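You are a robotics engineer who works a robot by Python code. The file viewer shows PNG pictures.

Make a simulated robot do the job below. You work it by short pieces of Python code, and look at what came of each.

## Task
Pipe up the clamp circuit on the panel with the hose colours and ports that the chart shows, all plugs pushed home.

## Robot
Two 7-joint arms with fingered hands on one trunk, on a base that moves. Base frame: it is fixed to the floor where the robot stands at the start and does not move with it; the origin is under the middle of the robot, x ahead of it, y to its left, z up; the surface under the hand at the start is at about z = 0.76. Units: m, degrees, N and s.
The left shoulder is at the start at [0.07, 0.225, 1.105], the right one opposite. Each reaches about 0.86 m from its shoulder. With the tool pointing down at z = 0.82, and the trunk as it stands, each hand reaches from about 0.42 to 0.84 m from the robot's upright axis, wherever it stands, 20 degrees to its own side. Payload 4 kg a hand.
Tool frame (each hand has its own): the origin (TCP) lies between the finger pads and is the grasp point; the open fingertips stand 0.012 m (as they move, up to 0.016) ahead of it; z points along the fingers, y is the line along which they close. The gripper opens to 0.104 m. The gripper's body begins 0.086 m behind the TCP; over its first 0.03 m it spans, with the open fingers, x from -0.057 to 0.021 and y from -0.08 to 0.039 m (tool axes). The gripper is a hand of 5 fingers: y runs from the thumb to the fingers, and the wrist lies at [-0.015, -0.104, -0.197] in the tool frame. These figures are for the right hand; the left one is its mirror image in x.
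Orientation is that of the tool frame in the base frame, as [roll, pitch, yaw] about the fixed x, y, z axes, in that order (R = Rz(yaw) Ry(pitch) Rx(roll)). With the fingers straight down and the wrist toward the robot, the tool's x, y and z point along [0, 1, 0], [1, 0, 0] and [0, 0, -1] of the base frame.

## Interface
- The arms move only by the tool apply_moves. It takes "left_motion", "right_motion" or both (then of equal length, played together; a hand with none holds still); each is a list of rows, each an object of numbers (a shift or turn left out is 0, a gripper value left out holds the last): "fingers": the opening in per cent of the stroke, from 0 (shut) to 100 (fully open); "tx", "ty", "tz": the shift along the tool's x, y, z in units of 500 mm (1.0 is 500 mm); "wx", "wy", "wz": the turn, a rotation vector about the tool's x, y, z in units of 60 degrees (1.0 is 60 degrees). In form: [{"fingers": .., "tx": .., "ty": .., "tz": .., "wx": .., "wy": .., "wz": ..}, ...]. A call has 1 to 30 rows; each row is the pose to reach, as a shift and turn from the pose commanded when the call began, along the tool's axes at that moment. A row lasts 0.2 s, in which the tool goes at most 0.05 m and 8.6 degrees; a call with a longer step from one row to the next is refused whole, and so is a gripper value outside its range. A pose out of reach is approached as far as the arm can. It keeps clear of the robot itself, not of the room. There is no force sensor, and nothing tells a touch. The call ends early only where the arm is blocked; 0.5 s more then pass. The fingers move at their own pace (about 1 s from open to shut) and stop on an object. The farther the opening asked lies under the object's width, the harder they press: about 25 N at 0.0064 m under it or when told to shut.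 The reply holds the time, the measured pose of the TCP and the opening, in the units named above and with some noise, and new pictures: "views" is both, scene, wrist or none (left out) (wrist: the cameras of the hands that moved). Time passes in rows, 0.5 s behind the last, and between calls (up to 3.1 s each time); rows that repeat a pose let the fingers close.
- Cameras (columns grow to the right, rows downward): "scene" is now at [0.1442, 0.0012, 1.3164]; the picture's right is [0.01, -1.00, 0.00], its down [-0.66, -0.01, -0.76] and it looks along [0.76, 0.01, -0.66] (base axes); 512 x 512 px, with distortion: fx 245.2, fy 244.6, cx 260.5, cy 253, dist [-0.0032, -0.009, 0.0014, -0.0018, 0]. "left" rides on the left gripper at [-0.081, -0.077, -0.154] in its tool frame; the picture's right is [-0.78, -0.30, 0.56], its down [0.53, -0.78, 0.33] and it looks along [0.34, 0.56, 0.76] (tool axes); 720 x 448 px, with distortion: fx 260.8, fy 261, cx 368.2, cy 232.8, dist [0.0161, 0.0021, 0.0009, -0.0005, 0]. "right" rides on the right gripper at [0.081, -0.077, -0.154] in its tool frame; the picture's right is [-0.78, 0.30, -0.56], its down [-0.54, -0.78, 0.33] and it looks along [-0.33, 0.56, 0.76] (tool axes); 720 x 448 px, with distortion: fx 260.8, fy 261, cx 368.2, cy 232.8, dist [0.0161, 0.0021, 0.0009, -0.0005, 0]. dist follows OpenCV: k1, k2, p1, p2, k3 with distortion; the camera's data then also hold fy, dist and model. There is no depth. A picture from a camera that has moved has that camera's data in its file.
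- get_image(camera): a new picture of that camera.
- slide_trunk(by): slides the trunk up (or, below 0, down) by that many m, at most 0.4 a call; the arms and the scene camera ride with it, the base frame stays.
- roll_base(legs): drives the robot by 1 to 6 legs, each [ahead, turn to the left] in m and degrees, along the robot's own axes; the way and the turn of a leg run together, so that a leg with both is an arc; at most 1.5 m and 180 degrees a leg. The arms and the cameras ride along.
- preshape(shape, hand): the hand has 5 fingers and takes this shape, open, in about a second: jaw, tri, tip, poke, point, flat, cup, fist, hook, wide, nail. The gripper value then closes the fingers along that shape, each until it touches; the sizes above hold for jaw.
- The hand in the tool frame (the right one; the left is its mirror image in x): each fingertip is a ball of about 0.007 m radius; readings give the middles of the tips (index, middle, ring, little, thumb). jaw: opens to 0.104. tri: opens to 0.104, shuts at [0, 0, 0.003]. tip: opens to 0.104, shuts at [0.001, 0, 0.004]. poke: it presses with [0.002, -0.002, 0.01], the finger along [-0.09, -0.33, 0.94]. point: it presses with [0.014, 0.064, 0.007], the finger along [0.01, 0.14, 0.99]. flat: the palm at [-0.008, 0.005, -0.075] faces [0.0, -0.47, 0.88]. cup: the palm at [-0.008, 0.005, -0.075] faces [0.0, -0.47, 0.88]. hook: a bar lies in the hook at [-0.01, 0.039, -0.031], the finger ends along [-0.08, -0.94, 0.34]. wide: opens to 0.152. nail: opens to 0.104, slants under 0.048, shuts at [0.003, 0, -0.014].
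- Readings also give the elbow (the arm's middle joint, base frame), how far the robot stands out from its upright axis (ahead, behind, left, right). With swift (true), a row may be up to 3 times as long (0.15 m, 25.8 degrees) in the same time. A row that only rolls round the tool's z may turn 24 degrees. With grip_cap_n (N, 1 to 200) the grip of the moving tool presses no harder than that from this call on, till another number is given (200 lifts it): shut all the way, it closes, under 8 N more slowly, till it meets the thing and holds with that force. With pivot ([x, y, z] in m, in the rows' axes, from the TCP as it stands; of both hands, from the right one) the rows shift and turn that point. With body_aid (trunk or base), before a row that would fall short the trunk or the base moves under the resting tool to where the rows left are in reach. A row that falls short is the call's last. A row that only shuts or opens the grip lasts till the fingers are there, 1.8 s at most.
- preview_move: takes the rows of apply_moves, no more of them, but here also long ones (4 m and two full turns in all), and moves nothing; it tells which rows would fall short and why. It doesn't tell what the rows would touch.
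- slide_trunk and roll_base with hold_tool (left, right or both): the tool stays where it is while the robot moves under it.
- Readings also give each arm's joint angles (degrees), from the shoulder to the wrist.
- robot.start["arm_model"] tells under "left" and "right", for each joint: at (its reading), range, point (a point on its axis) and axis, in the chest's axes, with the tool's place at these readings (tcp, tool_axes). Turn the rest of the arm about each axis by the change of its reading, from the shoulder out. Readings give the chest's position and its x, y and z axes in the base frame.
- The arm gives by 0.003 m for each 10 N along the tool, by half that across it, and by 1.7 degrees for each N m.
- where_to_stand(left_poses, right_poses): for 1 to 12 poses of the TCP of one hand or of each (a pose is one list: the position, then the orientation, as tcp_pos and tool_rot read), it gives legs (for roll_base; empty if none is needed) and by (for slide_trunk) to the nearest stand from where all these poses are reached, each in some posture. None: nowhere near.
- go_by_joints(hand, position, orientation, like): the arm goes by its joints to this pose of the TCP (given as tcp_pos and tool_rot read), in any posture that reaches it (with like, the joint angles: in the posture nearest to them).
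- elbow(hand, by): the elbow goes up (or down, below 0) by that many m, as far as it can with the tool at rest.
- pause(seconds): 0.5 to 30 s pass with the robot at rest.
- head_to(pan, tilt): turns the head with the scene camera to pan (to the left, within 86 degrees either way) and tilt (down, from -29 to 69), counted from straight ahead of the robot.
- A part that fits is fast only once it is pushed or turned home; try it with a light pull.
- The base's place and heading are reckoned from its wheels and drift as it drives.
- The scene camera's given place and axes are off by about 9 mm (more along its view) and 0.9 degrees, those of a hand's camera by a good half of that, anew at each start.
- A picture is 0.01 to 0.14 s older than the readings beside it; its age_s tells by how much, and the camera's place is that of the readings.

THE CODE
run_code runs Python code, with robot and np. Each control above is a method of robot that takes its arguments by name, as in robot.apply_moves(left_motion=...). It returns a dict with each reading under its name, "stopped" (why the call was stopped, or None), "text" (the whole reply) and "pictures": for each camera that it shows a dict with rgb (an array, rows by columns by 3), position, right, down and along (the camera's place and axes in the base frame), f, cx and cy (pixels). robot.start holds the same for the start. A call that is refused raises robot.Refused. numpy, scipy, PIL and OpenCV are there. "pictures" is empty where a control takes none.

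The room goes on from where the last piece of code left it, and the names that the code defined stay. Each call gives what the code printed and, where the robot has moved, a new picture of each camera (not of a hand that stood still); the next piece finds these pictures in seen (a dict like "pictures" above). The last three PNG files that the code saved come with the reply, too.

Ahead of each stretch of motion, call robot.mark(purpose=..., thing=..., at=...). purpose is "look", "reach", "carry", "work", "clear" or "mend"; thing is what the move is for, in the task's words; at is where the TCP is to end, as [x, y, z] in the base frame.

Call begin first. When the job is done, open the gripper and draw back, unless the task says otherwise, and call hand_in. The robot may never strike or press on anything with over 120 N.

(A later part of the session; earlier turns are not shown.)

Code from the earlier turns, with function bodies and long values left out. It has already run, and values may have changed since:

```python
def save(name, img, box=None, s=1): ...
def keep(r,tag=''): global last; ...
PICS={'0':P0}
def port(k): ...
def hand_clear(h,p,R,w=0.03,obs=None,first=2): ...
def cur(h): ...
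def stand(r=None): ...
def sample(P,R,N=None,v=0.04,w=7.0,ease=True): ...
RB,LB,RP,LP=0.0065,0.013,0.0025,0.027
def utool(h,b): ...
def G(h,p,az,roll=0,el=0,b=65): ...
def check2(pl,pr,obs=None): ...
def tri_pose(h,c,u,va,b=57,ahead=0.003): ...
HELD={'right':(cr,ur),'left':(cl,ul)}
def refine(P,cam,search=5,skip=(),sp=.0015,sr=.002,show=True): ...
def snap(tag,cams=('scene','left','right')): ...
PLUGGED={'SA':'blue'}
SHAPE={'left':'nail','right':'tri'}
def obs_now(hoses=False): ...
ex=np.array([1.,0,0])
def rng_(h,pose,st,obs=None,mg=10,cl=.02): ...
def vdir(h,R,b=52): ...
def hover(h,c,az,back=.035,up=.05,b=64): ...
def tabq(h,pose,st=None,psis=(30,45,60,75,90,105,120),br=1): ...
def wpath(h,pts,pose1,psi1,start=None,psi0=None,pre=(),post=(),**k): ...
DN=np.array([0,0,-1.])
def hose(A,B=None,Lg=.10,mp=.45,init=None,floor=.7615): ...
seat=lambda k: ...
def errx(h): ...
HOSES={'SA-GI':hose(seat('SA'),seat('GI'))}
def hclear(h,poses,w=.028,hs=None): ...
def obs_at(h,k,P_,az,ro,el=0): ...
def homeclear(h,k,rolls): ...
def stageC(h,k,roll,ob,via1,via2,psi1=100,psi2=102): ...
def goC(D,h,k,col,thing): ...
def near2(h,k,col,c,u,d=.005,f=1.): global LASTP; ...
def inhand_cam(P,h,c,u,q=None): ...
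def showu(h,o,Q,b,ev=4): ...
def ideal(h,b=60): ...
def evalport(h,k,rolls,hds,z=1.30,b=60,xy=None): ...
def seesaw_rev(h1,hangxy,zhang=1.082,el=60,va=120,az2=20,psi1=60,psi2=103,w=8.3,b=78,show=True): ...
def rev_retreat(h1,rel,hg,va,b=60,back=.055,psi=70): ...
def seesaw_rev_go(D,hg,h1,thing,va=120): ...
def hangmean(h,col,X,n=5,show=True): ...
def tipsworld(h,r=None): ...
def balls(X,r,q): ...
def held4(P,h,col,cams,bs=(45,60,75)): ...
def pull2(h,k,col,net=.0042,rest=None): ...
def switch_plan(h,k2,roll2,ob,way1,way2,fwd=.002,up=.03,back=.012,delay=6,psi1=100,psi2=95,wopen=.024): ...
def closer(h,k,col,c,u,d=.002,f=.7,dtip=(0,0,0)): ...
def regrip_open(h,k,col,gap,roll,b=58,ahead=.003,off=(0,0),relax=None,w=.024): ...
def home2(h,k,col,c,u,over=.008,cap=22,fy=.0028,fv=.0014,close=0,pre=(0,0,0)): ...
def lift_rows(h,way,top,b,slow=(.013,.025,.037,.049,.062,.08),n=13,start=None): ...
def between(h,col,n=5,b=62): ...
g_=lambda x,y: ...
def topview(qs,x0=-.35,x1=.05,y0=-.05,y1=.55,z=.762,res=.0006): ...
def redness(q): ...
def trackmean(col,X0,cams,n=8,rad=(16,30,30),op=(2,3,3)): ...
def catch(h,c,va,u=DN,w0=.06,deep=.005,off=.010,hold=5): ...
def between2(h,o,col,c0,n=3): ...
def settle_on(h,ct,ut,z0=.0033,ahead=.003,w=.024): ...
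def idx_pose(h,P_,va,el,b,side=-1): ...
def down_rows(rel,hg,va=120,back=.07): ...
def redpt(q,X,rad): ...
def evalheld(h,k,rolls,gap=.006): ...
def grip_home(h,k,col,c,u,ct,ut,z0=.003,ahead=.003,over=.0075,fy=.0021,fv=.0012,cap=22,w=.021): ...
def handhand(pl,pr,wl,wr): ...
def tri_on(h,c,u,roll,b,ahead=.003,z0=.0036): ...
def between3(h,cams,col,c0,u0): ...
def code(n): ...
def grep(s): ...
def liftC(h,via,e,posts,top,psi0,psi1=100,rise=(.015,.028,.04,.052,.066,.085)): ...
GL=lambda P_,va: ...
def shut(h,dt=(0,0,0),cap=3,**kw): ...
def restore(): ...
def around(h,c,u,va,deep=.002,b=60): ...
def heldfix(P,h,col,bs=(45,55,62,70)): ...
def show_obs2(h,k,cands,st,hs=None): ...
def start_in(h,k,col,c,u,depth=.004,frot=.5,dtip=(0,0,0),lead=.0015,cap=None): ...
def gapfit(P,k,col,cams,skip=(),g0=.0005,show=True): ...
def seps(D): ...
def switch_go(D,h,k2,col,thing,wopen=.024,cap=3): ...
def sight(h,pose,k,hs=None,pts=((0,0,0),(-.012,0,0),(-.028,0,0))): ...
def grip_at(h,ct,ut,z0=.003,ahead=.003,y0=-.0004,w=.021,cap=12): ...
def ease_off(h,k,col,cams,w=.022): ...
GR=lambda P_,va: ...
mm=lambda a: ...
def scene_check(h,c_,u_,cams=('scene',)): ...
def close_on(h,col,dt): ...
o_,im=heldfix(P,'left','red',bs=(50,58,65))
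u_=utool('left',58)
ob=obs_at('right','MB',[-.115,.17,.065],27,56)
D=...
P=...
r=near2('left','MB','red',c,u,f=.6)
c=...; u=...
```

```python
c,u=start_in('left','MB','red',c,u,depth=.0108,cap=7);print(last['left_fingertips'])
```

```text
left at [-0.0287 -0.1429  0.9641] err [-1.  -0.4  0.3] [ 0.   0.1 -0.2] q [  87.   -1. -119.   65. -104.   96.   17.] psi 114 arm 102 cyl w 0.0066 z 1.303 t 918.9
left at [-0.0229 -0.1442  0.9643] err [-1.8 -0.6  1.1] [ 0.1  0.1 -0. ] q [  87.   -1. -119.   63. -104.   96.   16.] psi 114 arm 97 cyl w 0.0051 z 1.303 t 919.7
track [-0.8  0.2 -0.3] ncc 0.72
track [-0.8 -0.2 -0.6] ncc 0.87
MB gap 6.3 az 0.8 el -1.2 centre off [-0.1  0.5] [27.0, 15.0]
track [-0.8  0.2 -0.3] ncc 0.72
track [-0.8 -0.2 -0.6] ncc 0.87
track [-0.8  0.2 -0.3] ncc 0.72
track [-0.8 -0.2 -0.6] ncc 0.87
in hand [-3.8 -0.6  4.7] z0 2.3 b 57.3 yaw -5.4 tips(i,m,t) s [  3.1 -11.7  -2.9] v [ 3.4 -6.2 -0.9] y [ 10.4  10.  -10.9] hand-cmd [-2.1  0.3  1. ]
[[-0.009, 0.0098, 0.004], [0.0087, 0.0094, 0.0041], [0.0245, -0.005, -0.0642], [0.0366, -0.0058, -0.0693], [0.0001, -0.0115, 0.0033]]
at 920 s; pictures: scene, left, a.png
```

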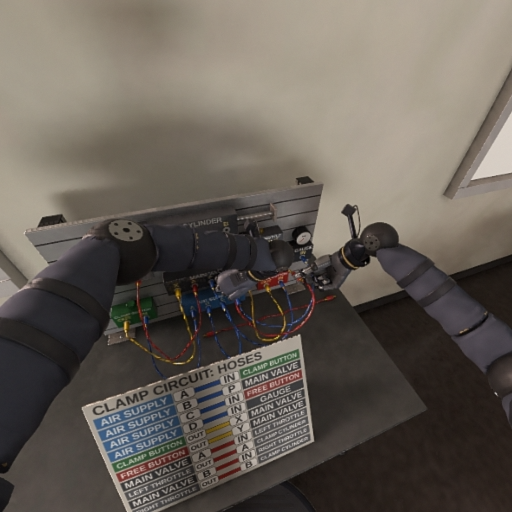

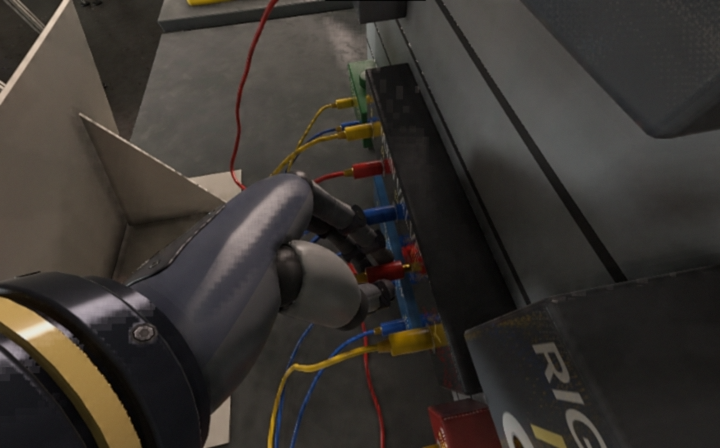

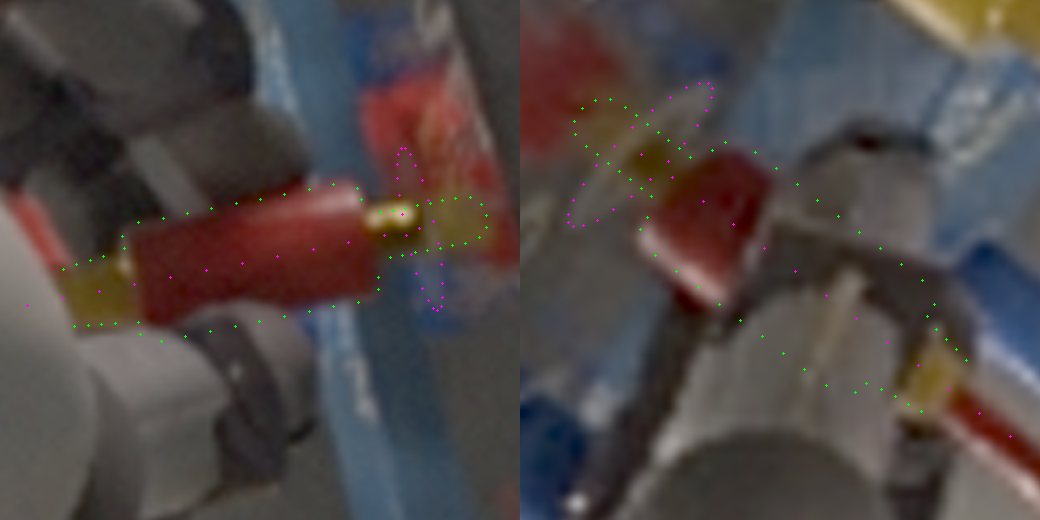

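```python
c,u=home2('left','MB','red',c,u,over=.008,fy=.0018,fv=.001,cap=22,close=1);print(last['left_fingertips'])
```

```text
left at [-0.0098 -0.146   0.963 ] err [-6.7  0.6  0.4] [ 0.1  0.2 -0. ] q [  84.   -1. -116.   60. -108.   98.   13.] psi 110 arm 90 cyl w 0.0039 z 1.304 t 921.2
track [-0.4  0.6  0.3] ncc 0.60
track [-1.   0.6  0.1] ncc 0.83
MB gap 0.8 az -2.3 el 3.3 centre off [ 0.7 -0.9] [11.0, 9.0]
track [-0.4  0.6  0.3] ncc 0.60
track [-1.   0.6  0.1] ncc 0.83
track [-0.4  0.6  0.3] ncc 0.60
track [-1.   0.6  0.1] ncc 0.83
in hand [-1.7  1.1  3.5] z0 2.5 b 61.4 yaw -9.1 tips(i,m,t) s [  5.2 -10.   -1.3] v [ 3.  -5.5 -0.7] y [  8.7   8.3 -11.1] hand-cmd [-7.1  1.5  1.1]
[[-0.009, 0.0098, 0.004], [0.0087, 0.0094, 0.0041], [0.025, -0.004, -0.0648], [0.0372, -0.0045, -0.07], [0.0013, -0.01, 0.0026]]
at 921 s; pictures: scene, left, a.png
```

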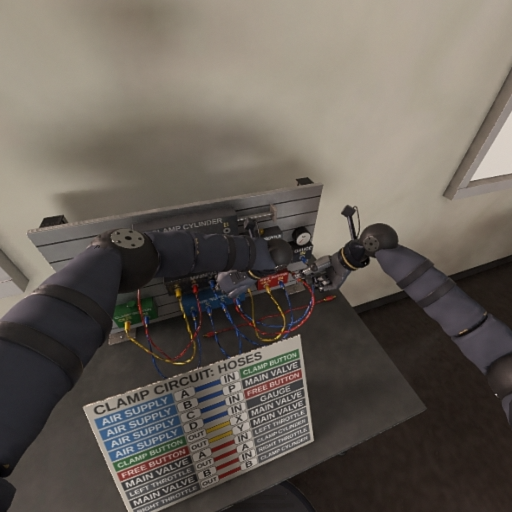

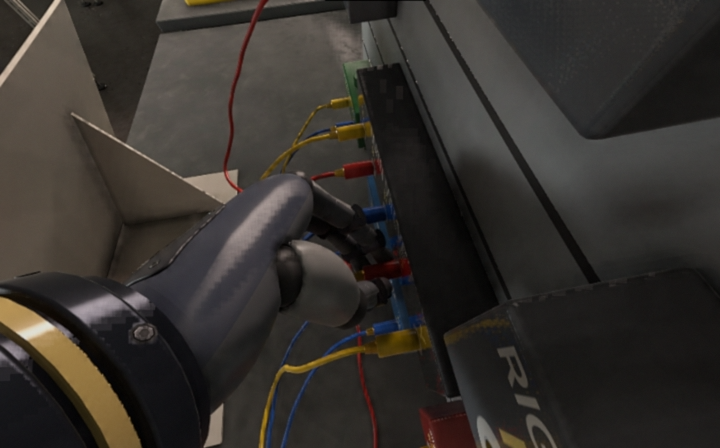

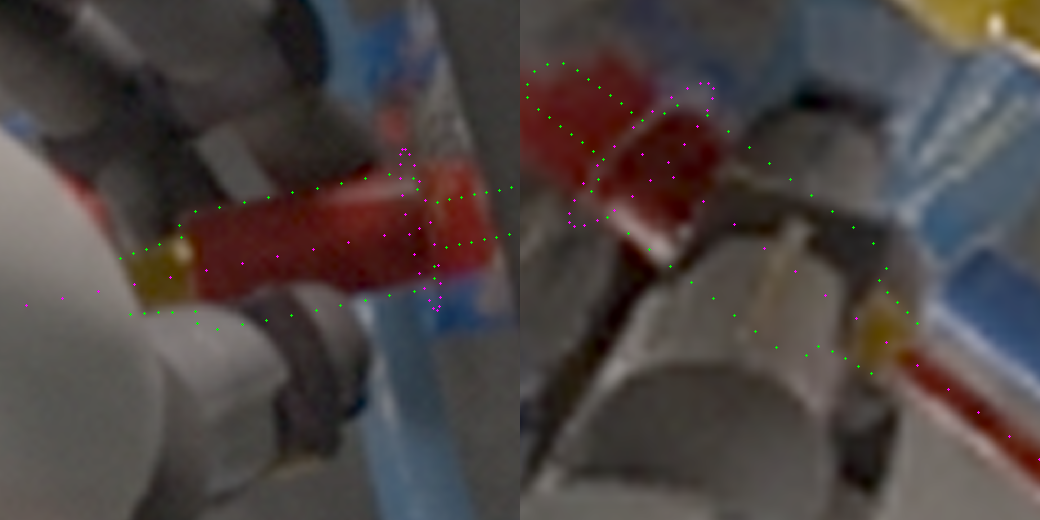

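```python
c,u=pull2('left','MB','red',net=.0038,rest=(0,-.0005,0));print(errx('left'))
PLUGGED['MB']='red';P=PICS['e'];o2,im2=heldfix(P,'right','red',bs=(50,60));save('b.png',im2);print(last['right_fingertips'])
evalheld('right','RI',(15,25,35),gap=0.)
Hr=hose(seat('MB'),(port('RI')-[.04,0,0],ex));hs=list(HOSES.values())+[Hr]
for P_,az,ro,el in(([-.115,.175,.02],29,50,0),([-.115,.175,.035],29,55,0),([-.125,.175,.035],29,58,0),([-.13,.175,.04],27,58,4)):
    show_obs2('left','RI',[(P_,az,ro,el)],stand(),hs);print(sight('left',obs_at('left','RI',P_,az,ro,el),'RI',hs))
```

```text
left at [-0.021  -0.1449  0.9633] err [ 2.1 -0.   0.5] [-0.  -0.3 -0.1] q [  85.   -1. -116.   62. -108.   98.   15.] psi 110 arm 94 cyl w 0.0040 z 1.305 t 922.0
track [ 1.2  0.1 -0.1] ncc 0.63
track [ 0.2 -0.1 -0.1] ncc 0.80
MB gap 0.4 az 1.1 el -1.4 centre off [-0.2  0.4] [15.0, 8.0]
track [ 1.2  0.1 -0.1] ncc 0.63
track [ 0.2 -0.1 -0.1] ncc 0.80
[ 0.0021 -0.      0.0005]
50 [ 4.1 -1.6  3. ] yaw -3.2 [np.float64(59.0)] z0 -0.4
60 [ 3.7 -1.5  2.9] yaw -7.3 [np.float64(61.0)] z0 0.8
[[0.0094, 0.0101, 0.0038], [-0.0098, 0.0106, 0.0041], [-0.0251, -0.0067, -0.0609], [-0.0362, -0.0069, -0.0668], [-0.0002, -0.0135, 0.0029]]
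right RI 15 [[(0, 3, 'rt'), (2, 7, 'rt')], [(0, 3, 'rt'), (1, 7, 'rt')]] hose [81, 80] 64..140(e87) 64..140(e79)
right RI 25 [[(0, 3, 'rt'), (2, 7, 'rt')], [(0, 3, 'rt'), (1, 7, 'rt')]] hose [79, 78] 52..140(e89) 52..140(e81)
right RI 35 [[(0, 3, 'rt'), (2, 7, 'rt')], [(0, 3, 'rt'), (1, 7, 'rt')]] hose [77, 76] 40..136(e90) 40..136(e82)
left RI [-0.115, 0.175, 0.02] 29 50 0 d 0.34 elev 36 graze 17 [550. 316.] hand 79 pLI hose 59 36..116(e130)
[64, 52, 36]
left RI [-0.115, 0.175, 0.035] 29 55 0 d 0.35 elev 35 graze 15 [530. 301.] hand 81 pLI hose 64 36..116(e130)
[64, 52, 36]
left RI [-0.125, 0.175, 0.035] 29 58 0 d 0.35 elev 34 graze 16 [533. 292.] hand 87 pLI hose 64 32..116(e132)
[64, 52, 36]
left RI [-0.13, 0.175, 0.04] 27 58 4 d 0.36 elev 34 graze 19 [519. 287.] hand 81 chart hose 69 28..112(e135)
[64, 51, 36]
at 922 s; pictures: scene, a.png, b.png
```

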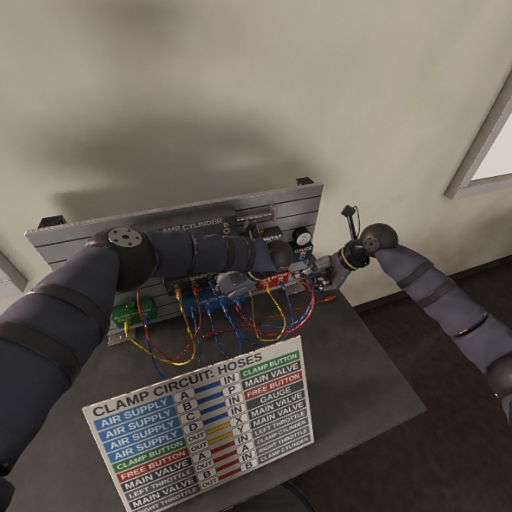

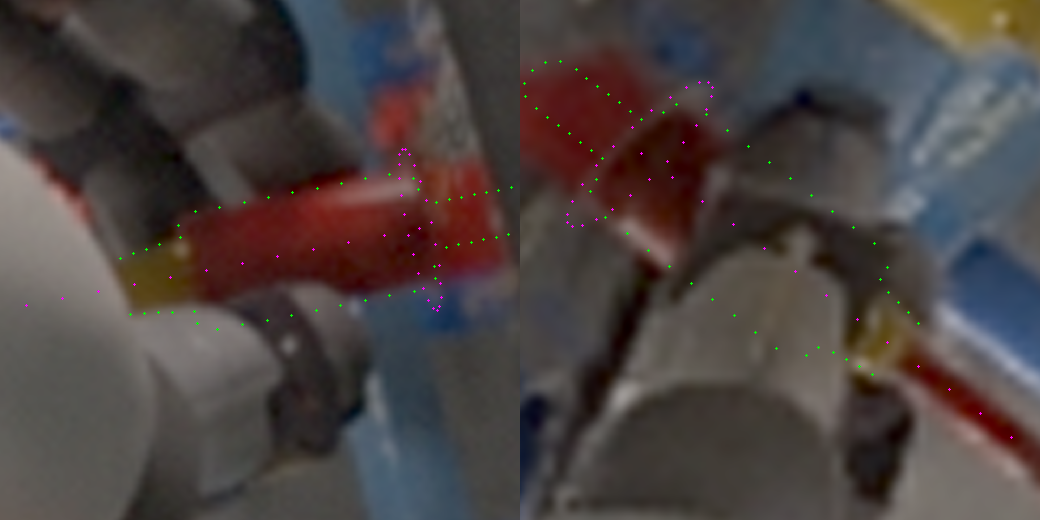

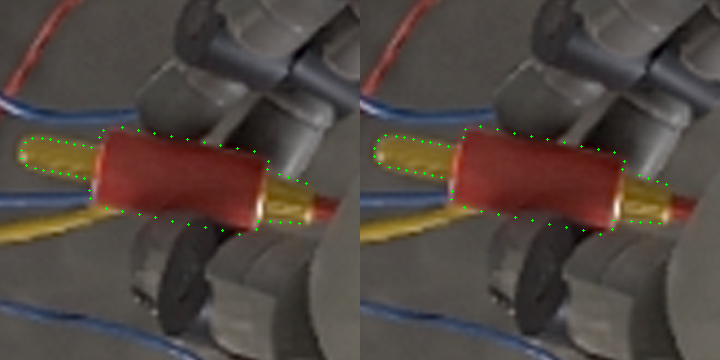

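```python
u_=utool('right',55);u_[1]=-.08;HELD['right']=(np.array([.0036,-.001,.0038]),u_/np.linalg.norm(u_))
ob=obs_at('left','RI',[-.115,.172,.02],28,52,0)
D=switch_plan('left','RI',25,ob,[([-.07,-.115,1.03],.45)],[([-.08,-.26,1.045],.6)],delay=9,wopen=.02,up=.034,back=.012);print(seps(D))
```

```text
left n 18 min mg 14 arm 92 hand 3 minq6 53 end q [ 106.   54. -123.  130. -125.   53.   19.]
right n 18 min mg 12 arm 131 hand 38 minq6 77 end q [  61.   11.  -63.   89. -152.  101.  -29.]
sep 55
hose [13, 13, 13, 15, 22, 30, 33, 36, 39, 41, 46, 52, 59, 66, 75, 69, 63, 60] [58, 58, 58, 58, 58, 58, 58, 58, 58, 62, 70, 82, 94, 98, 91, 84, 80, 78]
room [1, 1, 1, 1, 3, 17, 27, 33, 39, 46, 54, 63, 72, 81, 88, 84, 81, 79] [75, 75, 75, 75, 75, 75, 75, 75, 75, 77, 82, 81, 75, 67, 58, 48, 41, 37]
[54, 54, 54, 60, 71, 89, 109, 126, 143, 142, 138, 130, 123, 121, 122, 125, 124, 119]
at 922 s; pictures: none, as the robot has not moved
```

```python
r=switch_go(D,'left','RI','red','red plug to right throttle IN',wopen=.02)
if r is not None: c,u=r;save('b.png',gapfit(PICS['m1'],'MB','red',('left','right')))
```

```text
left at [-0.115  -0.058   1.0678] err [-0.  -0.7 -1.4] [ 0.2  0.  -0.2] q [  93.   57. -108.  130. -126.   61.   13.] psi 99 arm 184 cyl w 0.0184 z 1.304 t 926.1
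right at [-0.0462 -0.231   1.0485] err [-0.3 -0.8 -0.1] [ 0.  -0.2 -0.2] q [  67.   14.  -72.   90. -144.   98.  -23.] psi 66 arm 147 chart w 0.0058 z 1.304 t 926.1
right RI RO shift [ 0.4  0.2 -2.2] [-0.    0.    0.04] res 0.12
left CB RO shift [ 0.4 -0.3 -1.3] [ 0.01 -0.03  0.06] res 0.06
tip-port mm [-13.8  -0.1  -1.7] az 0.7 el 0.1 vs held [ 0.2 -0.1 -1.7] [63.0, 53.0]
in hand [ 3.4 -1.3  3.5] z0 1.1 b 54.6 yaw -5.3 tips(i,m,t) s [  4.  -11.4  -2.1] v [ 3.2 -8.1 -1.6] y [ 11.4  11.9 -12.2] hand-cmd [ 0.5 -0.6 -2. ]
left CB RO shift [ 0.4 -0.3 -1.3] [ 0.01 -0.03  0.06] res 0.06
right RI RO shift [ 0.4  0.2 -2.2] [-0.    0.    0.04] res 0.12
MB gap by view [(np.float64(-0.5), 46), (np.float64(-0.25), 54)]
at 926 s; pictures: scene, right, left, a.png, b.png
```

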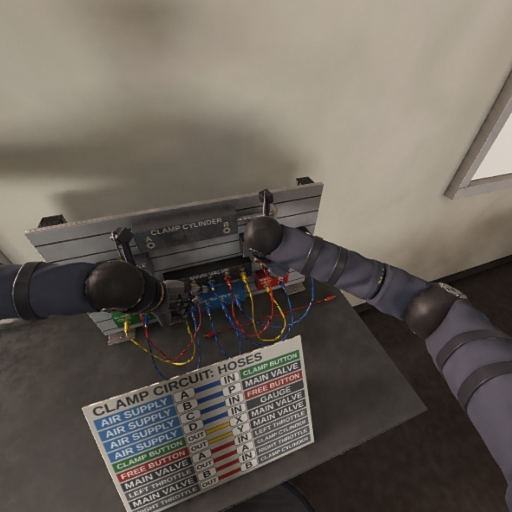

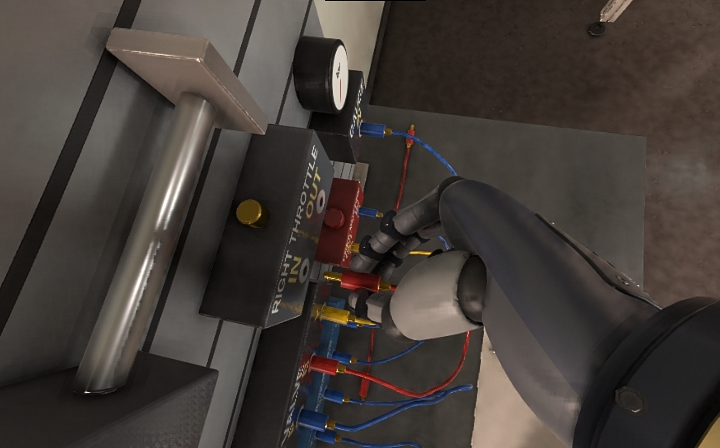

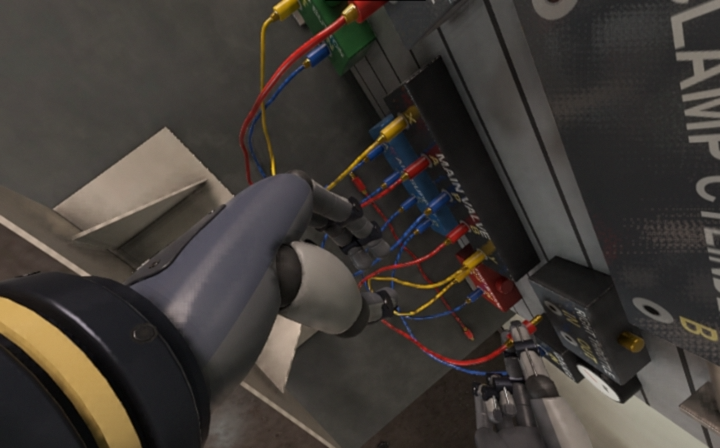

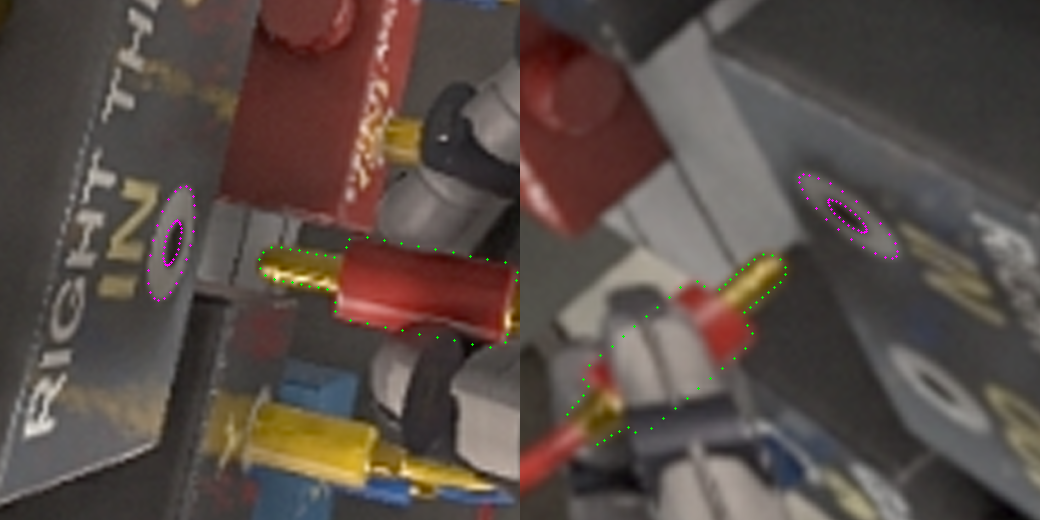

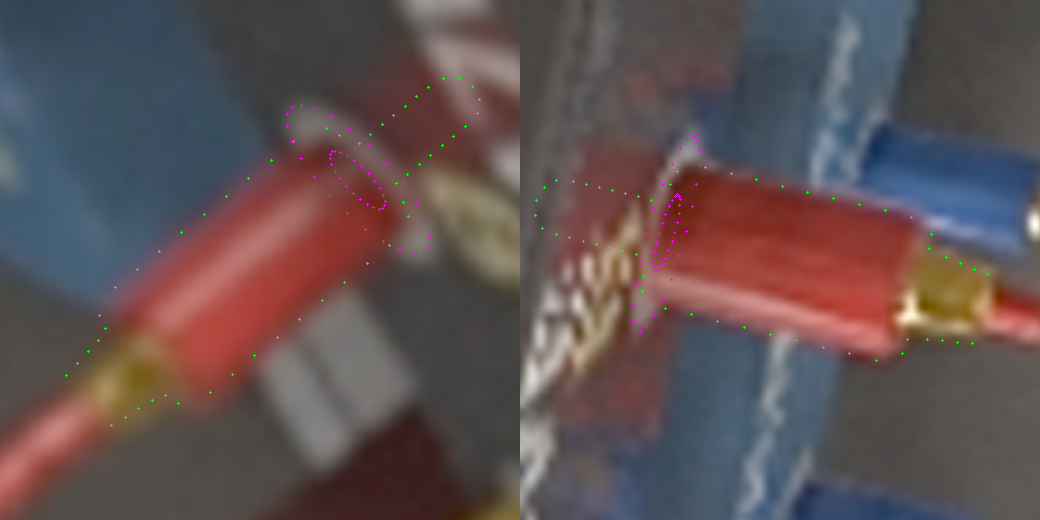

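```python
r=near2('right','RI','red',c,u)
if r: c,u=r;print(((c+LP*u-port('RI'))*1e3).round(1),u.round(3))
```

```text
right at [-0.0374 -0.2305  1.0503] err [-0.   0.4 -1.8] [-0.  -0.2  0.2] q [  70.   13.  -75.   87. -141.   96.  -21.] psi 69 arm 146 cyl w 0.0058 z 1.304 t 927.1
track [ 0.5 -0.7  0.4] ncc 0.95
track [ 0.   0.1 -0.2] ncc 0.98
ball-port mm [-7.   0.4 -0.3] az -0.0 el 0.6 [51.0, 43.0]
[-4.6  0.3 -0.2] [ 1.    -0.     0.006]
at 927 s; pictures: scene, right, a.png
```

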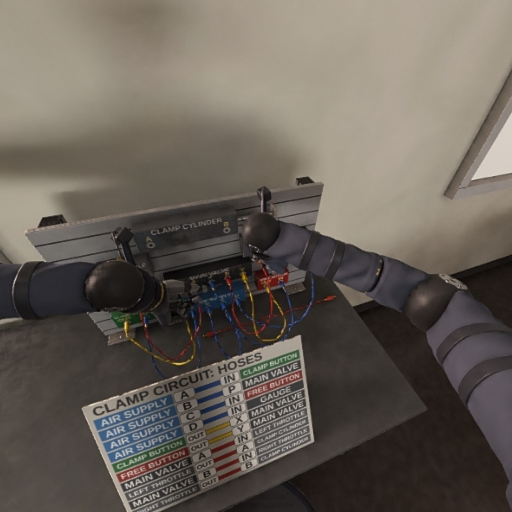

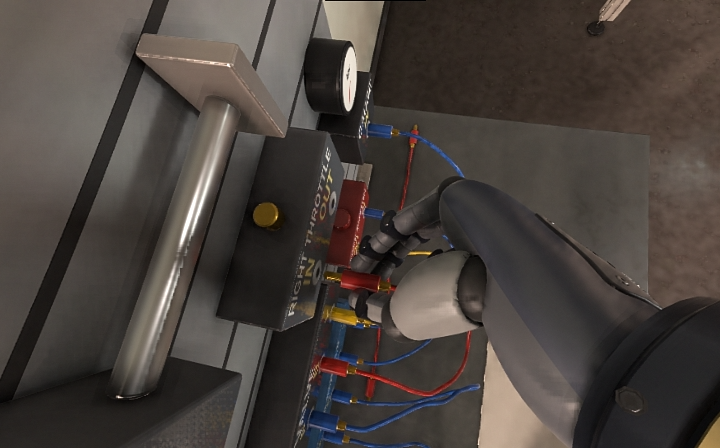

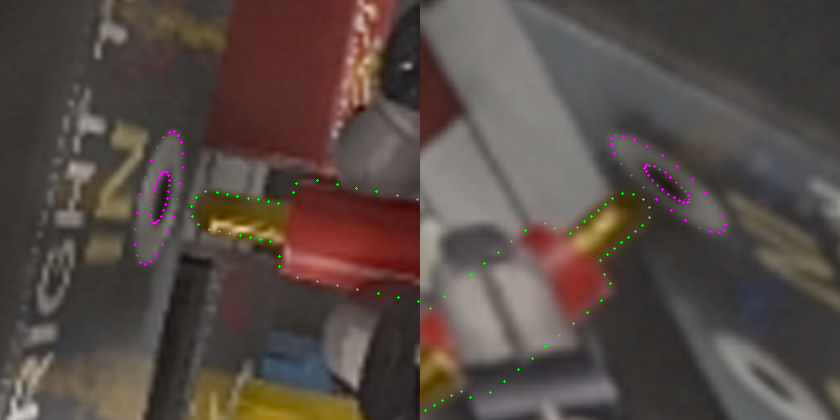

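```python
c,u=start_in('right','RI','red',c,u,depth=.0108,cap=7);print(last['right_fingertips'])
```

```text
right at [-0.0277 -0.2306  1.0507] err [-0.4 -0.9 -1.3] [0.2 0.1 0. ] q [  73.   13.  -78.   84. -138.   93.  -21.] psi 73 arm 136 cyl w 0.0058 z 1.303 t 928.4
right at [-0.0219 -0.2295  1.0513] err [-1.5 -0.6 -0.3] [0.2 0.2 0. ] q [  73.   12.  -78.   83. -138.   93.  -21.] psi 73 arm 132 cyl w 0.0068 z 1.303 t 929.4
track [-0.4 -0.6 -0.2] ncc 0.79
track [-0.3 -0.1 -0.4] ncc 0.93
RI gap 6.7 az 0.7 el -0.1 centre off [-0.2  0. ] [35.0, 25.0]
track [-0.4 -0.6 -0.2] ncc 0.79
track [-0.3 -0.1 -0.3] ncc 0.93
track [-0.4 -0.6 -0.2] ncc 0.79
track [-0.3 -0.1 -0.3] ncc 0.93
in hand [ 2.4 -0.3  2.5] z0 0.8 b 54.7 yaw -5.9 tips(i,m,t) s [  5.3 -10.1  -0.7] v [ 3.  -8.3 -2.3] y [ 10.4  10.9 -11.7] hand-cmd [-1.2 -1.  -2.8]
[[0.0094, 0.0101, 0.0038], [-0.0098, 0.0106, 0.0041], [-0.0251, -0.0054, -0.0637], [-0.0379, -0.0063, -0.0699], [-0.0005, -0.012, 0.0033]]
at 929 s; pictures: scene, right, a.png
```

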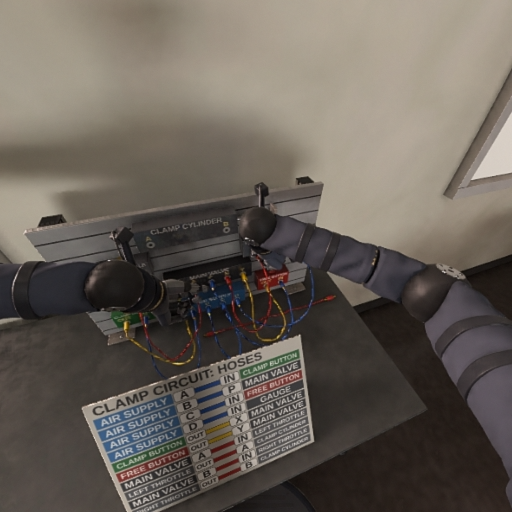

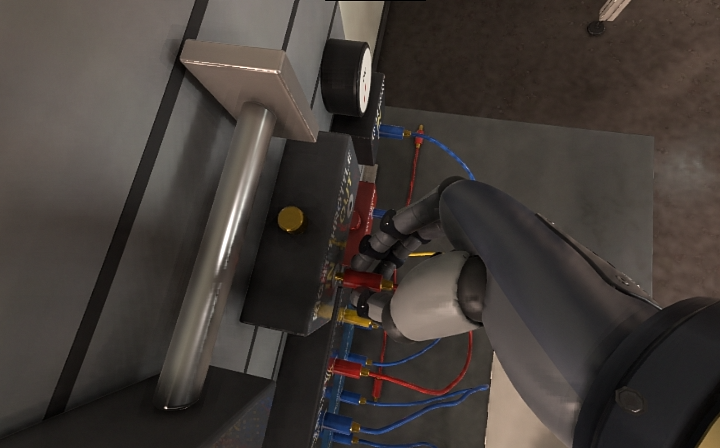

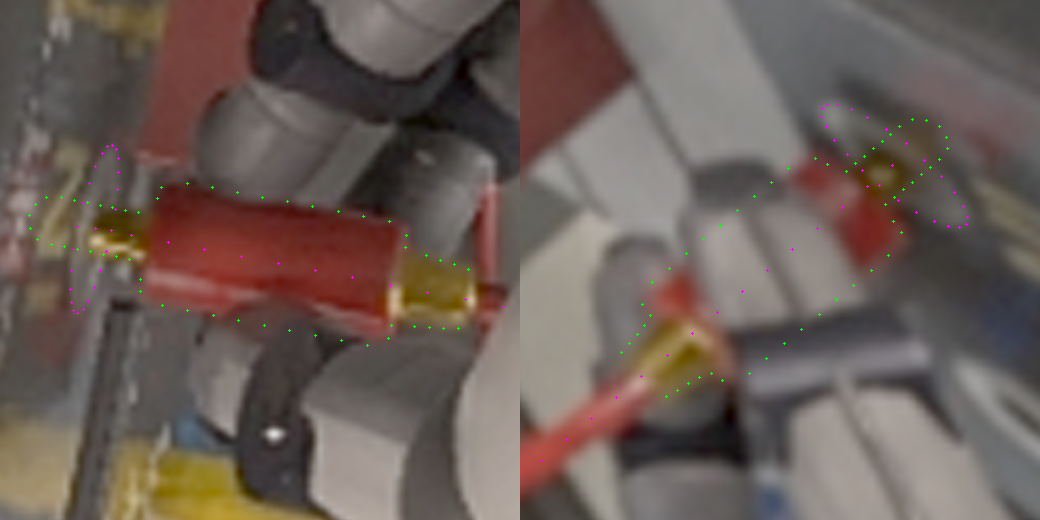

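```python
r=regrip_open('right','RI','red',.0067,25,b=57,ahead=.0038,off=(.0006,.0018),w=.021)
if r: c,u,ct,ut=r
```

```text
right at [-0.0255 -0.2307  1.0523] err [ 0.3 -0.6 -0.6] [-0.1  0.1  0.1] q [  73.   14.  -78.   85. -137.   90.  -26.] psi 73 arm 139 cyl w 0.0195 z 1.303 t 931.1
track [ 0.1 -0.2 -0.1] ncc 0.82
track [-0.6 -0.7 -0.1] ncc 0.86
RI gap 6.7 az -0.3 el 1.8 centre off [ 0.2 -0.7] [44.0, 26.0]
track [ 0.1 -0.2 -0.1] ncc 0.82
track [-0.6 -0.7 -0.1] ncc 0.86
in hand [ 2.8 -0.1  5.2] z0 3.5 b 58.9 yaw -0.4 tips(i,m,t) s [ 3.7 -9.8 -3.2] v [ 4.1 -4.2  0.5] y [ 17.7  17.7 -18.5] hand-cmd [ 0.6 -0.4 -2.7]
at 931 s; pictures: scene, right, a.png
```

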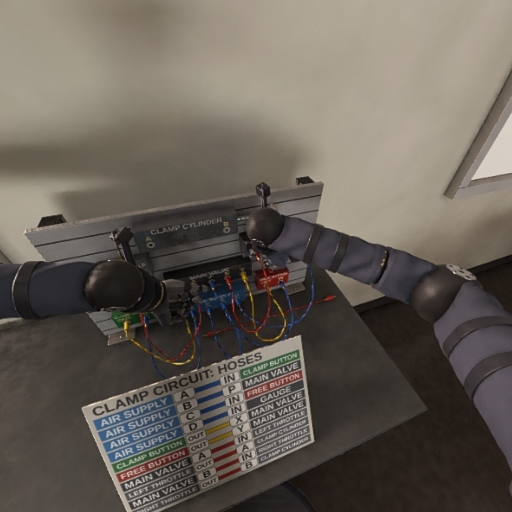

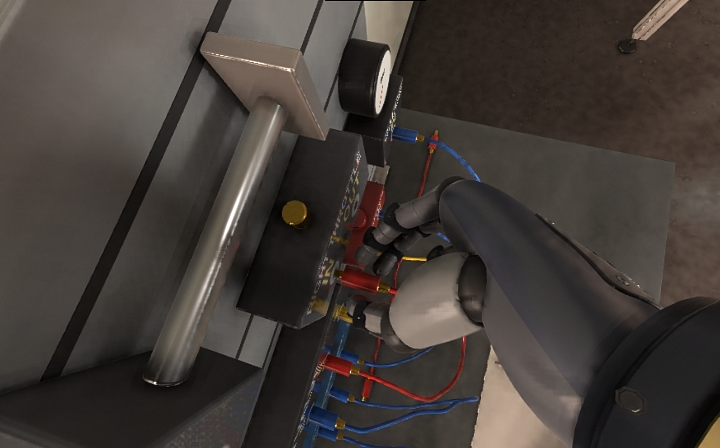

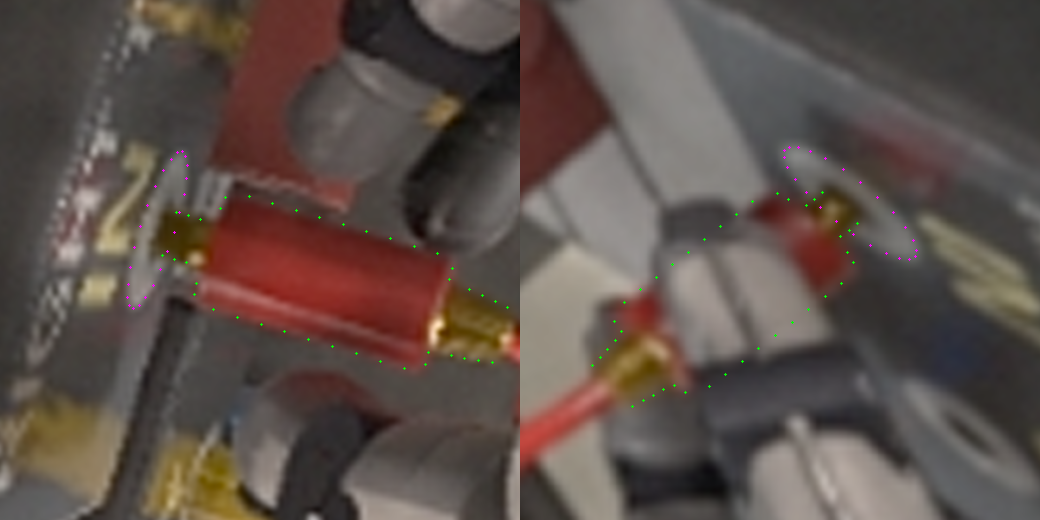

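```python
c,u=grip_home('right','RI','red',c,u,ct,ut,ahead=.0038,z0=.003,over=.008,fy=.002,fv=.001);print(last['right_fingertips'])
```

```text
right at [-0.0257 -0.2308  1.0518] err [ 0.2 -1.6 -0.7] [-0.2  0.1 -0.1] q [  73.   14.  -78.   85. -137.   90.  -26.] psi 74 arm 138 cyl w 0.0079 z 1.303 t 932.8
gaps [22.8 22.6]
right at [-0.011  -0.2288  1.0524] err [-6.5 -3.6 -0.8] [-0.2  0.3 -0.3] q [  74.   13.  -78.   82. -137.   89.  -27.] psi 74 arm 132 cyl w 0.0055 z 1.302 t 934.3
track [-0.1  0.1  0.4] ncc 0.74
track [-1.1 -0.7  0. ] ncc 0.90
RI gap -0.3 az -1.5 el 0.5 centre off [ 0.4 -0.2] [15.0, 20.0]
track [-0.1  0.1  0.4] ncc 0.74
track [-1.1 -0.7  0. ] ncc 0.90
track [-0.1  0.1  0.4] ncc 0.74
track [-1.1 -0.7  0. ] ncc 0.90
in hand [ 1.8 -1.5  4.9] z0 3.8 b 58.2 yaw 1.0 tips(i,m,t) s [  5.8 -10.2  -4.6] v [ 4.4 -4.8  0.1] y [ 9.6 10.7 -9.4] hand-cmd [-5.9 -3.5 -2.5]
[[0.0089, 0.0081, 0.0041], [-0.0095, 0.0092, 0.0035], [-0.0248, -0.0045, -0.0658], [-0.037, -0.0044, -0.0692], [-0.0019, -0.0109, 0.0025]]
at 934 s; pictures: scene, right, a.png
```

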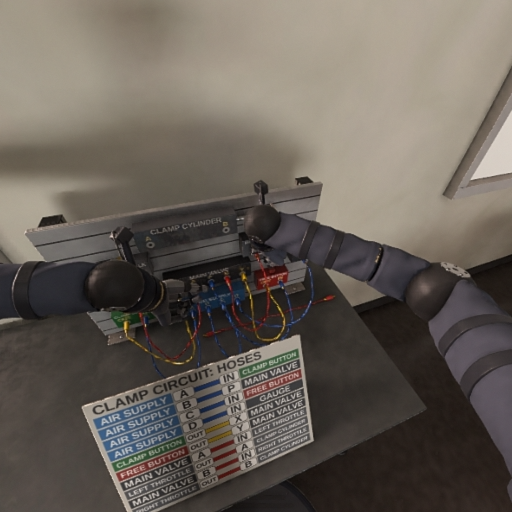

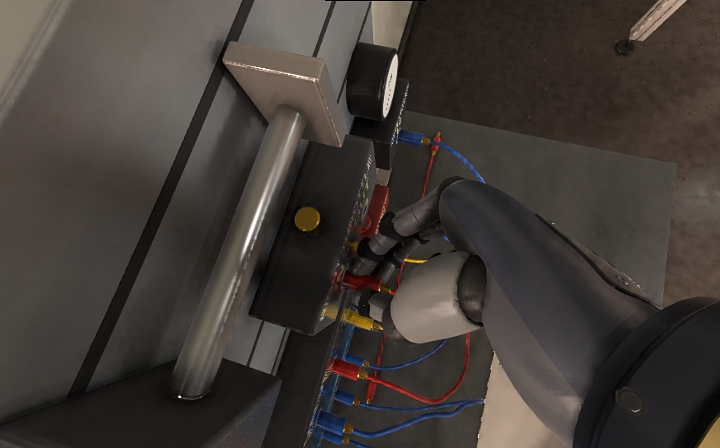

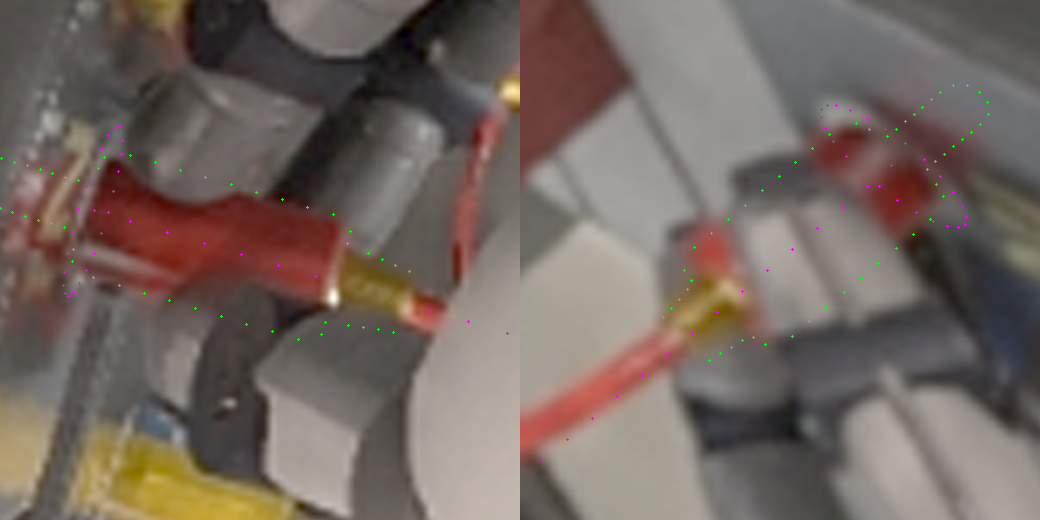

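```python
c,u=pull2('right','RI','red',net=.0038,rest=(0,-.0008,-.0005));print(errx('right'))
PLUGGED['RI']='red';HOSES['R2']=hose(seat('MB'),seat('RI'))
for z in(1.22,1.30,1.38):
    print('trunk',z)
    for h,k in(('right','RO'),('left','CB')): evalport(h,k,(15,30,45),(-8,-14,-20),z=z,b=57)
S0=dict(SHAPE);SHAPE['right']='nail'
for b_ in(74,78,82):
    g=G('right',[-.05,-.514,.7654],90,0,0,b_);print(b_,[(hd,z,rng_('right',g,(*stand()[:2],hd,z))) for hd,z in((-20,1.14),(-14,1.22),(-14,1.16),(-8,1.3),(-8,1.26),(-8,1.22))])
SHAPE.update(S0)
```

```text
right at [-0.022  -0.2315  1.0522] err [ 3.6 -0.9 -0.1] [-0.1 -0.2 -0. ] q [  73.   14.  -78.   84. -137.   89.  -26.] psi 74 arm 133 cyl w 0.0055 z 1.302 t 935.3
track [ 0.2 -0.3  0.2] ncc 0.77
track [-0.2 -0.1 -0.2] ncc 0.87
RI gap 0.4 az -1.6 el 1.1 centre off [ 0.6 -0.3] [16.0, 20.0]
track [ 0.2 -0.3  0.2] ncc 0.77
track [-0.2 -0.1 -0.2] ncc 0.86
[ 0.0036 -0.0009 -0.0001]
trunk 1.22
right RO roll 15 [(4, 15, 'rt'), (3, 19, 'rt')] open 18 hose [25, 28] [(-8, '80..132(e105)', '76..132(e98)'), (-14, '76..136(e99)', '72..136(e92)'), (-20, '72..140(e93)', '64..140(e85)')]
right RO roll 30 [(4, 15, 'rt'), (3, 21, 'rt')] open 20 hose [28, 33] [(-8, '60..128(e105)', '56..128(e98)'), (-14, '56..132(e100)', '52..132(e92)'), (-20, '52..136(e93)', '44..136(e85)')]
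right RO roll 45 [(4, 15, 'rt'), (7, 21, 'rt')] open 24 hose [31, 36] [(-8, '44..120(e104)', '40..124(e97)'), (-14, '40..128(e98)', '32..128(e91)'), (-20, '36..132(e92)', '24..136(e84)')]
left CB roll 15 [(4, 15, 'cyl'), (3, 18, 'cyl')] open 93 hose [101, 102] [(-8, '116..136(e68)', '112..132(e61)'), (-14, '120..156(e76)', '116..152(e70)'), (-20, '120..152(e83)', '116..148(e77)')]
left CB roll 30 [(4, 15, 'cyl'), (3, 18, 'cyl')] open 99 hose [106, 106] [(-8, '96..160(e79)', '92..156(e73)'), (-14, '100..156(e86)', '96..152(e80)'), (-20, '100..148(e92)', '96..148(e87)')]
left CB roll 45 [(4, 15, 'cyl'), (3, 18, 'cyl')] open 94 hose [102, 102] [(-8, '76..156(e89)', '72..152(e83)'), (-14, '80..148(e95)', '76..148(e90)'), (-20, '80..144(e101)', '80..140(e96)')]
trunk 1.3
right RO roll 15 [(4, 15, 'rt'), (3, 19, 'rt')] open 18 hose [25, 28] [(-8, '-8..128(e104)', '-8..128(e97)'), (-14, '-4..132(e98)', '0..132(e91)'), (-20, '64..136(e92)', '64..136(e84)')]
right RO roll 30 [(4, 15, 'rt'), (3, 21, 'rt')] open 20 hose [28, 33] [(-8, '44..124(e104)', '44..128(e97)'), (-14, '44..128(e99)', '44..132(e91)'), (-20, '44..136(e92)', '44..136(e84)')]
right RO roll 45 [(4, 15, 'rt'), (7, 21, 'rt')] open 24 hose [31, 36] [(-8, '24..124(e103)', '24..124(e96)'), (-14, '24..128(e97)', '24..128(e90)'), (-20, '24..132(e91)', '24..132(e83)')]
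left CB roll 15 [(4, 15, 'cyl'), (3, 18, 'cyl')] open 93 hose [101, 102] [(-8, '108..132(e71)', '104..128(e65)'), (-14, '108..152(e79)', '108..148(e73)'), (-20, '112..148(e86)', '108..144(e80)')]
left CB roll 30 [(4, 15, 'cyl'), (3, 18, 'cyl')] open 99 hose [106, 106] [(-8, '88..152(e83)', '80..152(e76)'), (-14, '92..148(e89)', '88..148(e83)'), (-20, '92..144(e96)', '88..144(e90)')]
left CB roll 45 [(4, 15, 'cyl'), (3, 18, 'cyl')] open 94 hose [102, 102] [(-8, '64..152(e92)', '60..148(e86)'), (-14, '68..144(e98)', '64..144(e93)'), (-20, '72..140(e104)', '68..140(e99)')]
trunk 1.38
right RO roll 15 [(4, 15, 'rt'), (3, 19, 'rt')] open 18 hose [25, 28] [(-8, '-8..128(e99)', '-8..128(e92)'), (-14, '-4..128(e93)', '-4..132(e86)'), (-20, '72..132(e87)', '68..132(e79)')]
right RO roll 30 [(4, 15, 'rt'), (3, 21, 'rt')] open 20 hose [28, 33] [(-8, '52..124(e100)', '52..128(e93)'), (-14, '52..128(e94)', '52..128(e87)'), (-20, '52..132(e88)', '52..132(e80)')]
right RO roll 45 [(4, 15, 'rt'), (7, 21, 'rt')] open 24 hose [31, 36] [(-8, '28..124(e98)', '28..124(e91)'), (-14, '28..128(e93)', '28..128(e85)'), (-20, '28..128(e86)', '28..132(e78)')]
left CB roll 15 [(4, 15, 'cyl'), (3, 18, 'cyl')] open 93 hose [101, 102] [(-8, '96..124(e70)', '92..124(e63)'), (-14, '100..144(e78)', '96..144(e72)'), (-20, '104..140(e85)', '100..140(e79)')]
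left CB roll 30 [(4, 15, 'cyl'), (3, 18, 'cyl')] open 99 hose [106, 106] [(-8, '76..144(e82)', '68..144(e76)'), (-14, '80..144(e89)', '76..140(e83)'), (-20, '84..140(e95)', '80..140(e90)')]
left CB roll 45 [(4, 15, 'cyl'), (3, 18, 'cyl')] open 94 hose [102, 102] [(-8, '48..144(e91)', '48..144(e85)'), (-14, '56..140(e98)', '48..140(e92)'), (-20, '60..136(e103)', '52..136(e98)')]
74 [(-20, 1.14, '-8..136(e40)'), (-14, 1.22, '-12..140(e31)'), (-14, 1.16, '-8..136(e47)'), (-8, 1.3, 'X'), (-8, 1.26, '-16..144(e27)'), (-8, 1.22, '-12..140(e42)')]
78 [(-20, 1.14, '-4..132(e45)'), (-14, 1.22, '-8..140(e37)'), (-14, 1.16, '-4..132(e51)'), (-8, 1.3, 'X'), (-8, 1.26, '-12..144(e35)'), (-8, 1.22, '-8..140(e47)')]
82 [(-20, 1.14, '0..132(e49)'), (-14, 1.22, '-4..136(e42)'), (-14, 1.16, '0..132(e55)'), (-8, 1.3, '-12..148(e21)'), (-8, 1.26, '-8..144(e40)'), (-8, 1.22, '-4..136(e51)')]
at 935 s; pictures: scene, left, a.png
```

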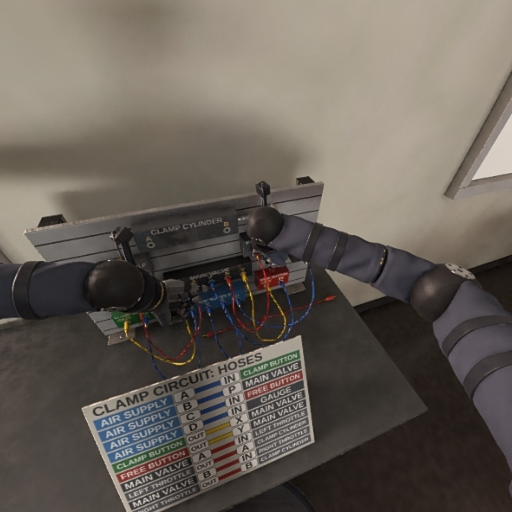

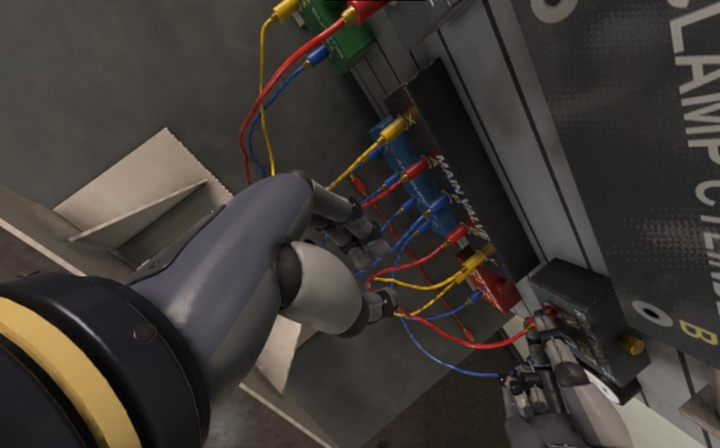

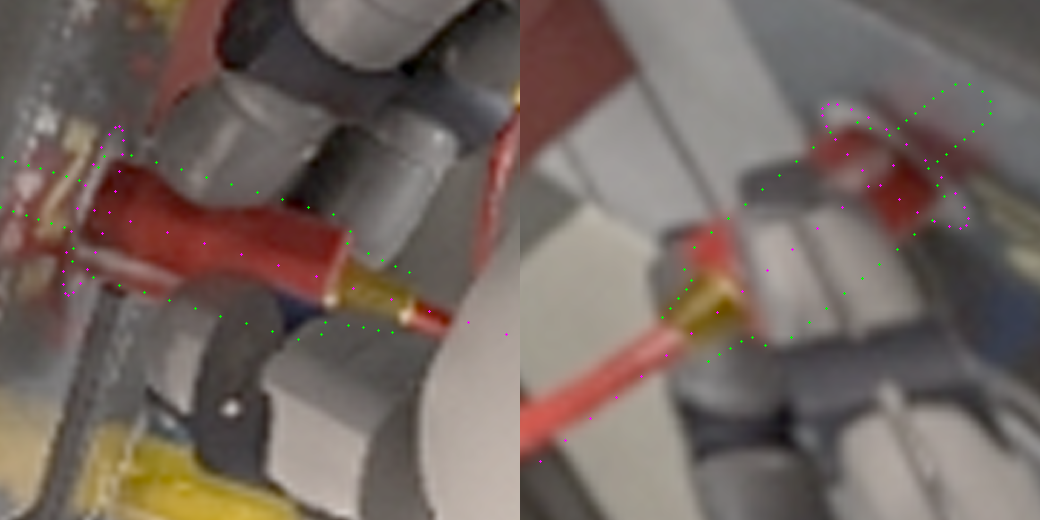

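```python
R3=np.array([-.05,-.514]);b=78;st=stand();stL=(st[0],st[1],st[2],1.14);stH=(st[0],st[1],st[2],1.36);dz=st[3]-1.14
SHAPE['right']='nail';hv=hover('right',R3,90,back=.015,up=.055,b=77);SHAPE['right']='tri'
print(rng_('right',hv,stL));tabq('right',hv,stL,psis=(40,70,100))
hv_up=(hv[0]+[0,0,dz],hv[1])
Hc=np.array([-.175,-.29,1.152]);tp=tri_pose('left',Hc,DN,100);wait=(tp[0]+[0,.11,.005],tp[1])
for s_ in(stL,st,stH): print(rng_('left',wait,s_));tabq('left',wait,s_,psis=(60,90))
p,R=cur('right');n0=(p+errx('right')*[.6,.5,0],R);w1=(n0[0]+.03*vdir('right',R,54)+[-.014,0,0],R)
dr=wpath('right',[np.array([-.075,-.31,1.11]),np.array([-.078,-.44,1.09])],hv_up,70,pre=[w1],start=n0)
dl=wpath('left',[np.array([-.15,-.10,1.12])],wait,85)
n=len(sample(*dr,w=10.8));print(n)
D={'right':[n0]*3+sample(*dr,N=n,w=10.8),'left':[cur('left')]*8+sample(*dl,N=n-5,w=8.3)}
check2(D['left'],D['right']);print(hclear('left',D['left']),hclear('right',D['right'],.024));print(seps(D))
print([int(1e3*hand_clear('right',*x,.024,obs_now())[0]) for x in D['right']],[int(1e3*hand_clear('left',*x,.03,obs_now())[0]) for x in D['left']])
print([int(1e3*hand_clear('right',hv[0]+[0,0,z],hv[1],.03,obs_now())[0]) for z in np.linspace(dz,0,6)],hclear('right',[(hv[0]+[0,0,z],hv[1]) for z in np.linspace(dz,0,6)]))
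```

```text
-4..132(e48)
  psi 40 [  55.   27.  -29.   48. -117.   64.  161.] arm 177 Ez 0.982
  psi 70 [ 64.  35. -59.  48. -94.  53. 164.] arm 198 Ez 1.024
  psi 100 [ 79.  37. -98.  48. -62.  40. 160.] arm 199 Ez 1.083
52..128(e103)
  psi 60 [ 78.  38. -49. 103. -53.  68.  73.] arm 51 Ez 1.095
  psi 90 [104.  46. -86. 103. -26.  53.  53.] arm 99 Ez 1.200
36..124(e107)
  psi 60 [ 55.  40. -50. 107. -63.  63.  58.] arm 99 Ez 1.162
  psi 90 [ 83.  48. -87. 107. -36.  45.  39.] arm 104 Ez 1.275
8..124(e105)
  psi 60 [ 48.  39. -51. 105. -65.  62.  51.] arm 102 Ez 1.193
  psi 90 [ 76.  47. -88. 105. -38.  44.  33.] arm 106 Ez 1.302
28
left n 31 min mg 37 arm 107 hand 74 minq6 41 end q [  97.   47. -105.  107.  -19.   41.   27.]
right n 31 min mg 8 arm 134 hand 9 minq6 51 end q [ 65.  36. -64.  48. -90.  51. 164.]
sep 130
[60, 60, 60, 60, 60, 60, 60, 60, 62, 68, 76, 85, 94, 103, 112, 122, 131, 141, 147, 152, 151, 147, 142, 137, 133, 129, 126, 124, 122, 122, 122] [12, 12, 12, 11, 26, 39, 52, 63, 74, 83, 86, 91, 98, 106, 106, 105, 104, 104, 104, 103, 101, 99, 97, 96, 96, 96, 99, 103, 110, 115, 118]
[130, 130, 130, 138, 155, 167, 181, 191, 197, 201, 205, 204, 205, 208, 212, 218, 226, 235, 243, 249, 256, 262, 270, 281, 281, 273, 267, 265, 267, 270, 273]
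[3, 3, 3, 7, 20, 36, 53, 66, 71, 72, 75, 76, 74, 72, 70, 68, 66, 63, 60, 58, 58, 54, 49, 45, 47, 49, 52, 61, 76, 82, 85] [79, 79, 79, 79, 79, 79, 79, 79, 83, 87, 87, 86, 87, 90, 89, 85, 82, 79, 76, 74, 73, 73, 75, 77, 80, 84, 89, 95, 100, 96, 94]
[85, 85, 88, 88, 64, 32] [118, 119, 128, 123, 105, 93]
at 935 s; pictures: none, as the robot has not moved
```

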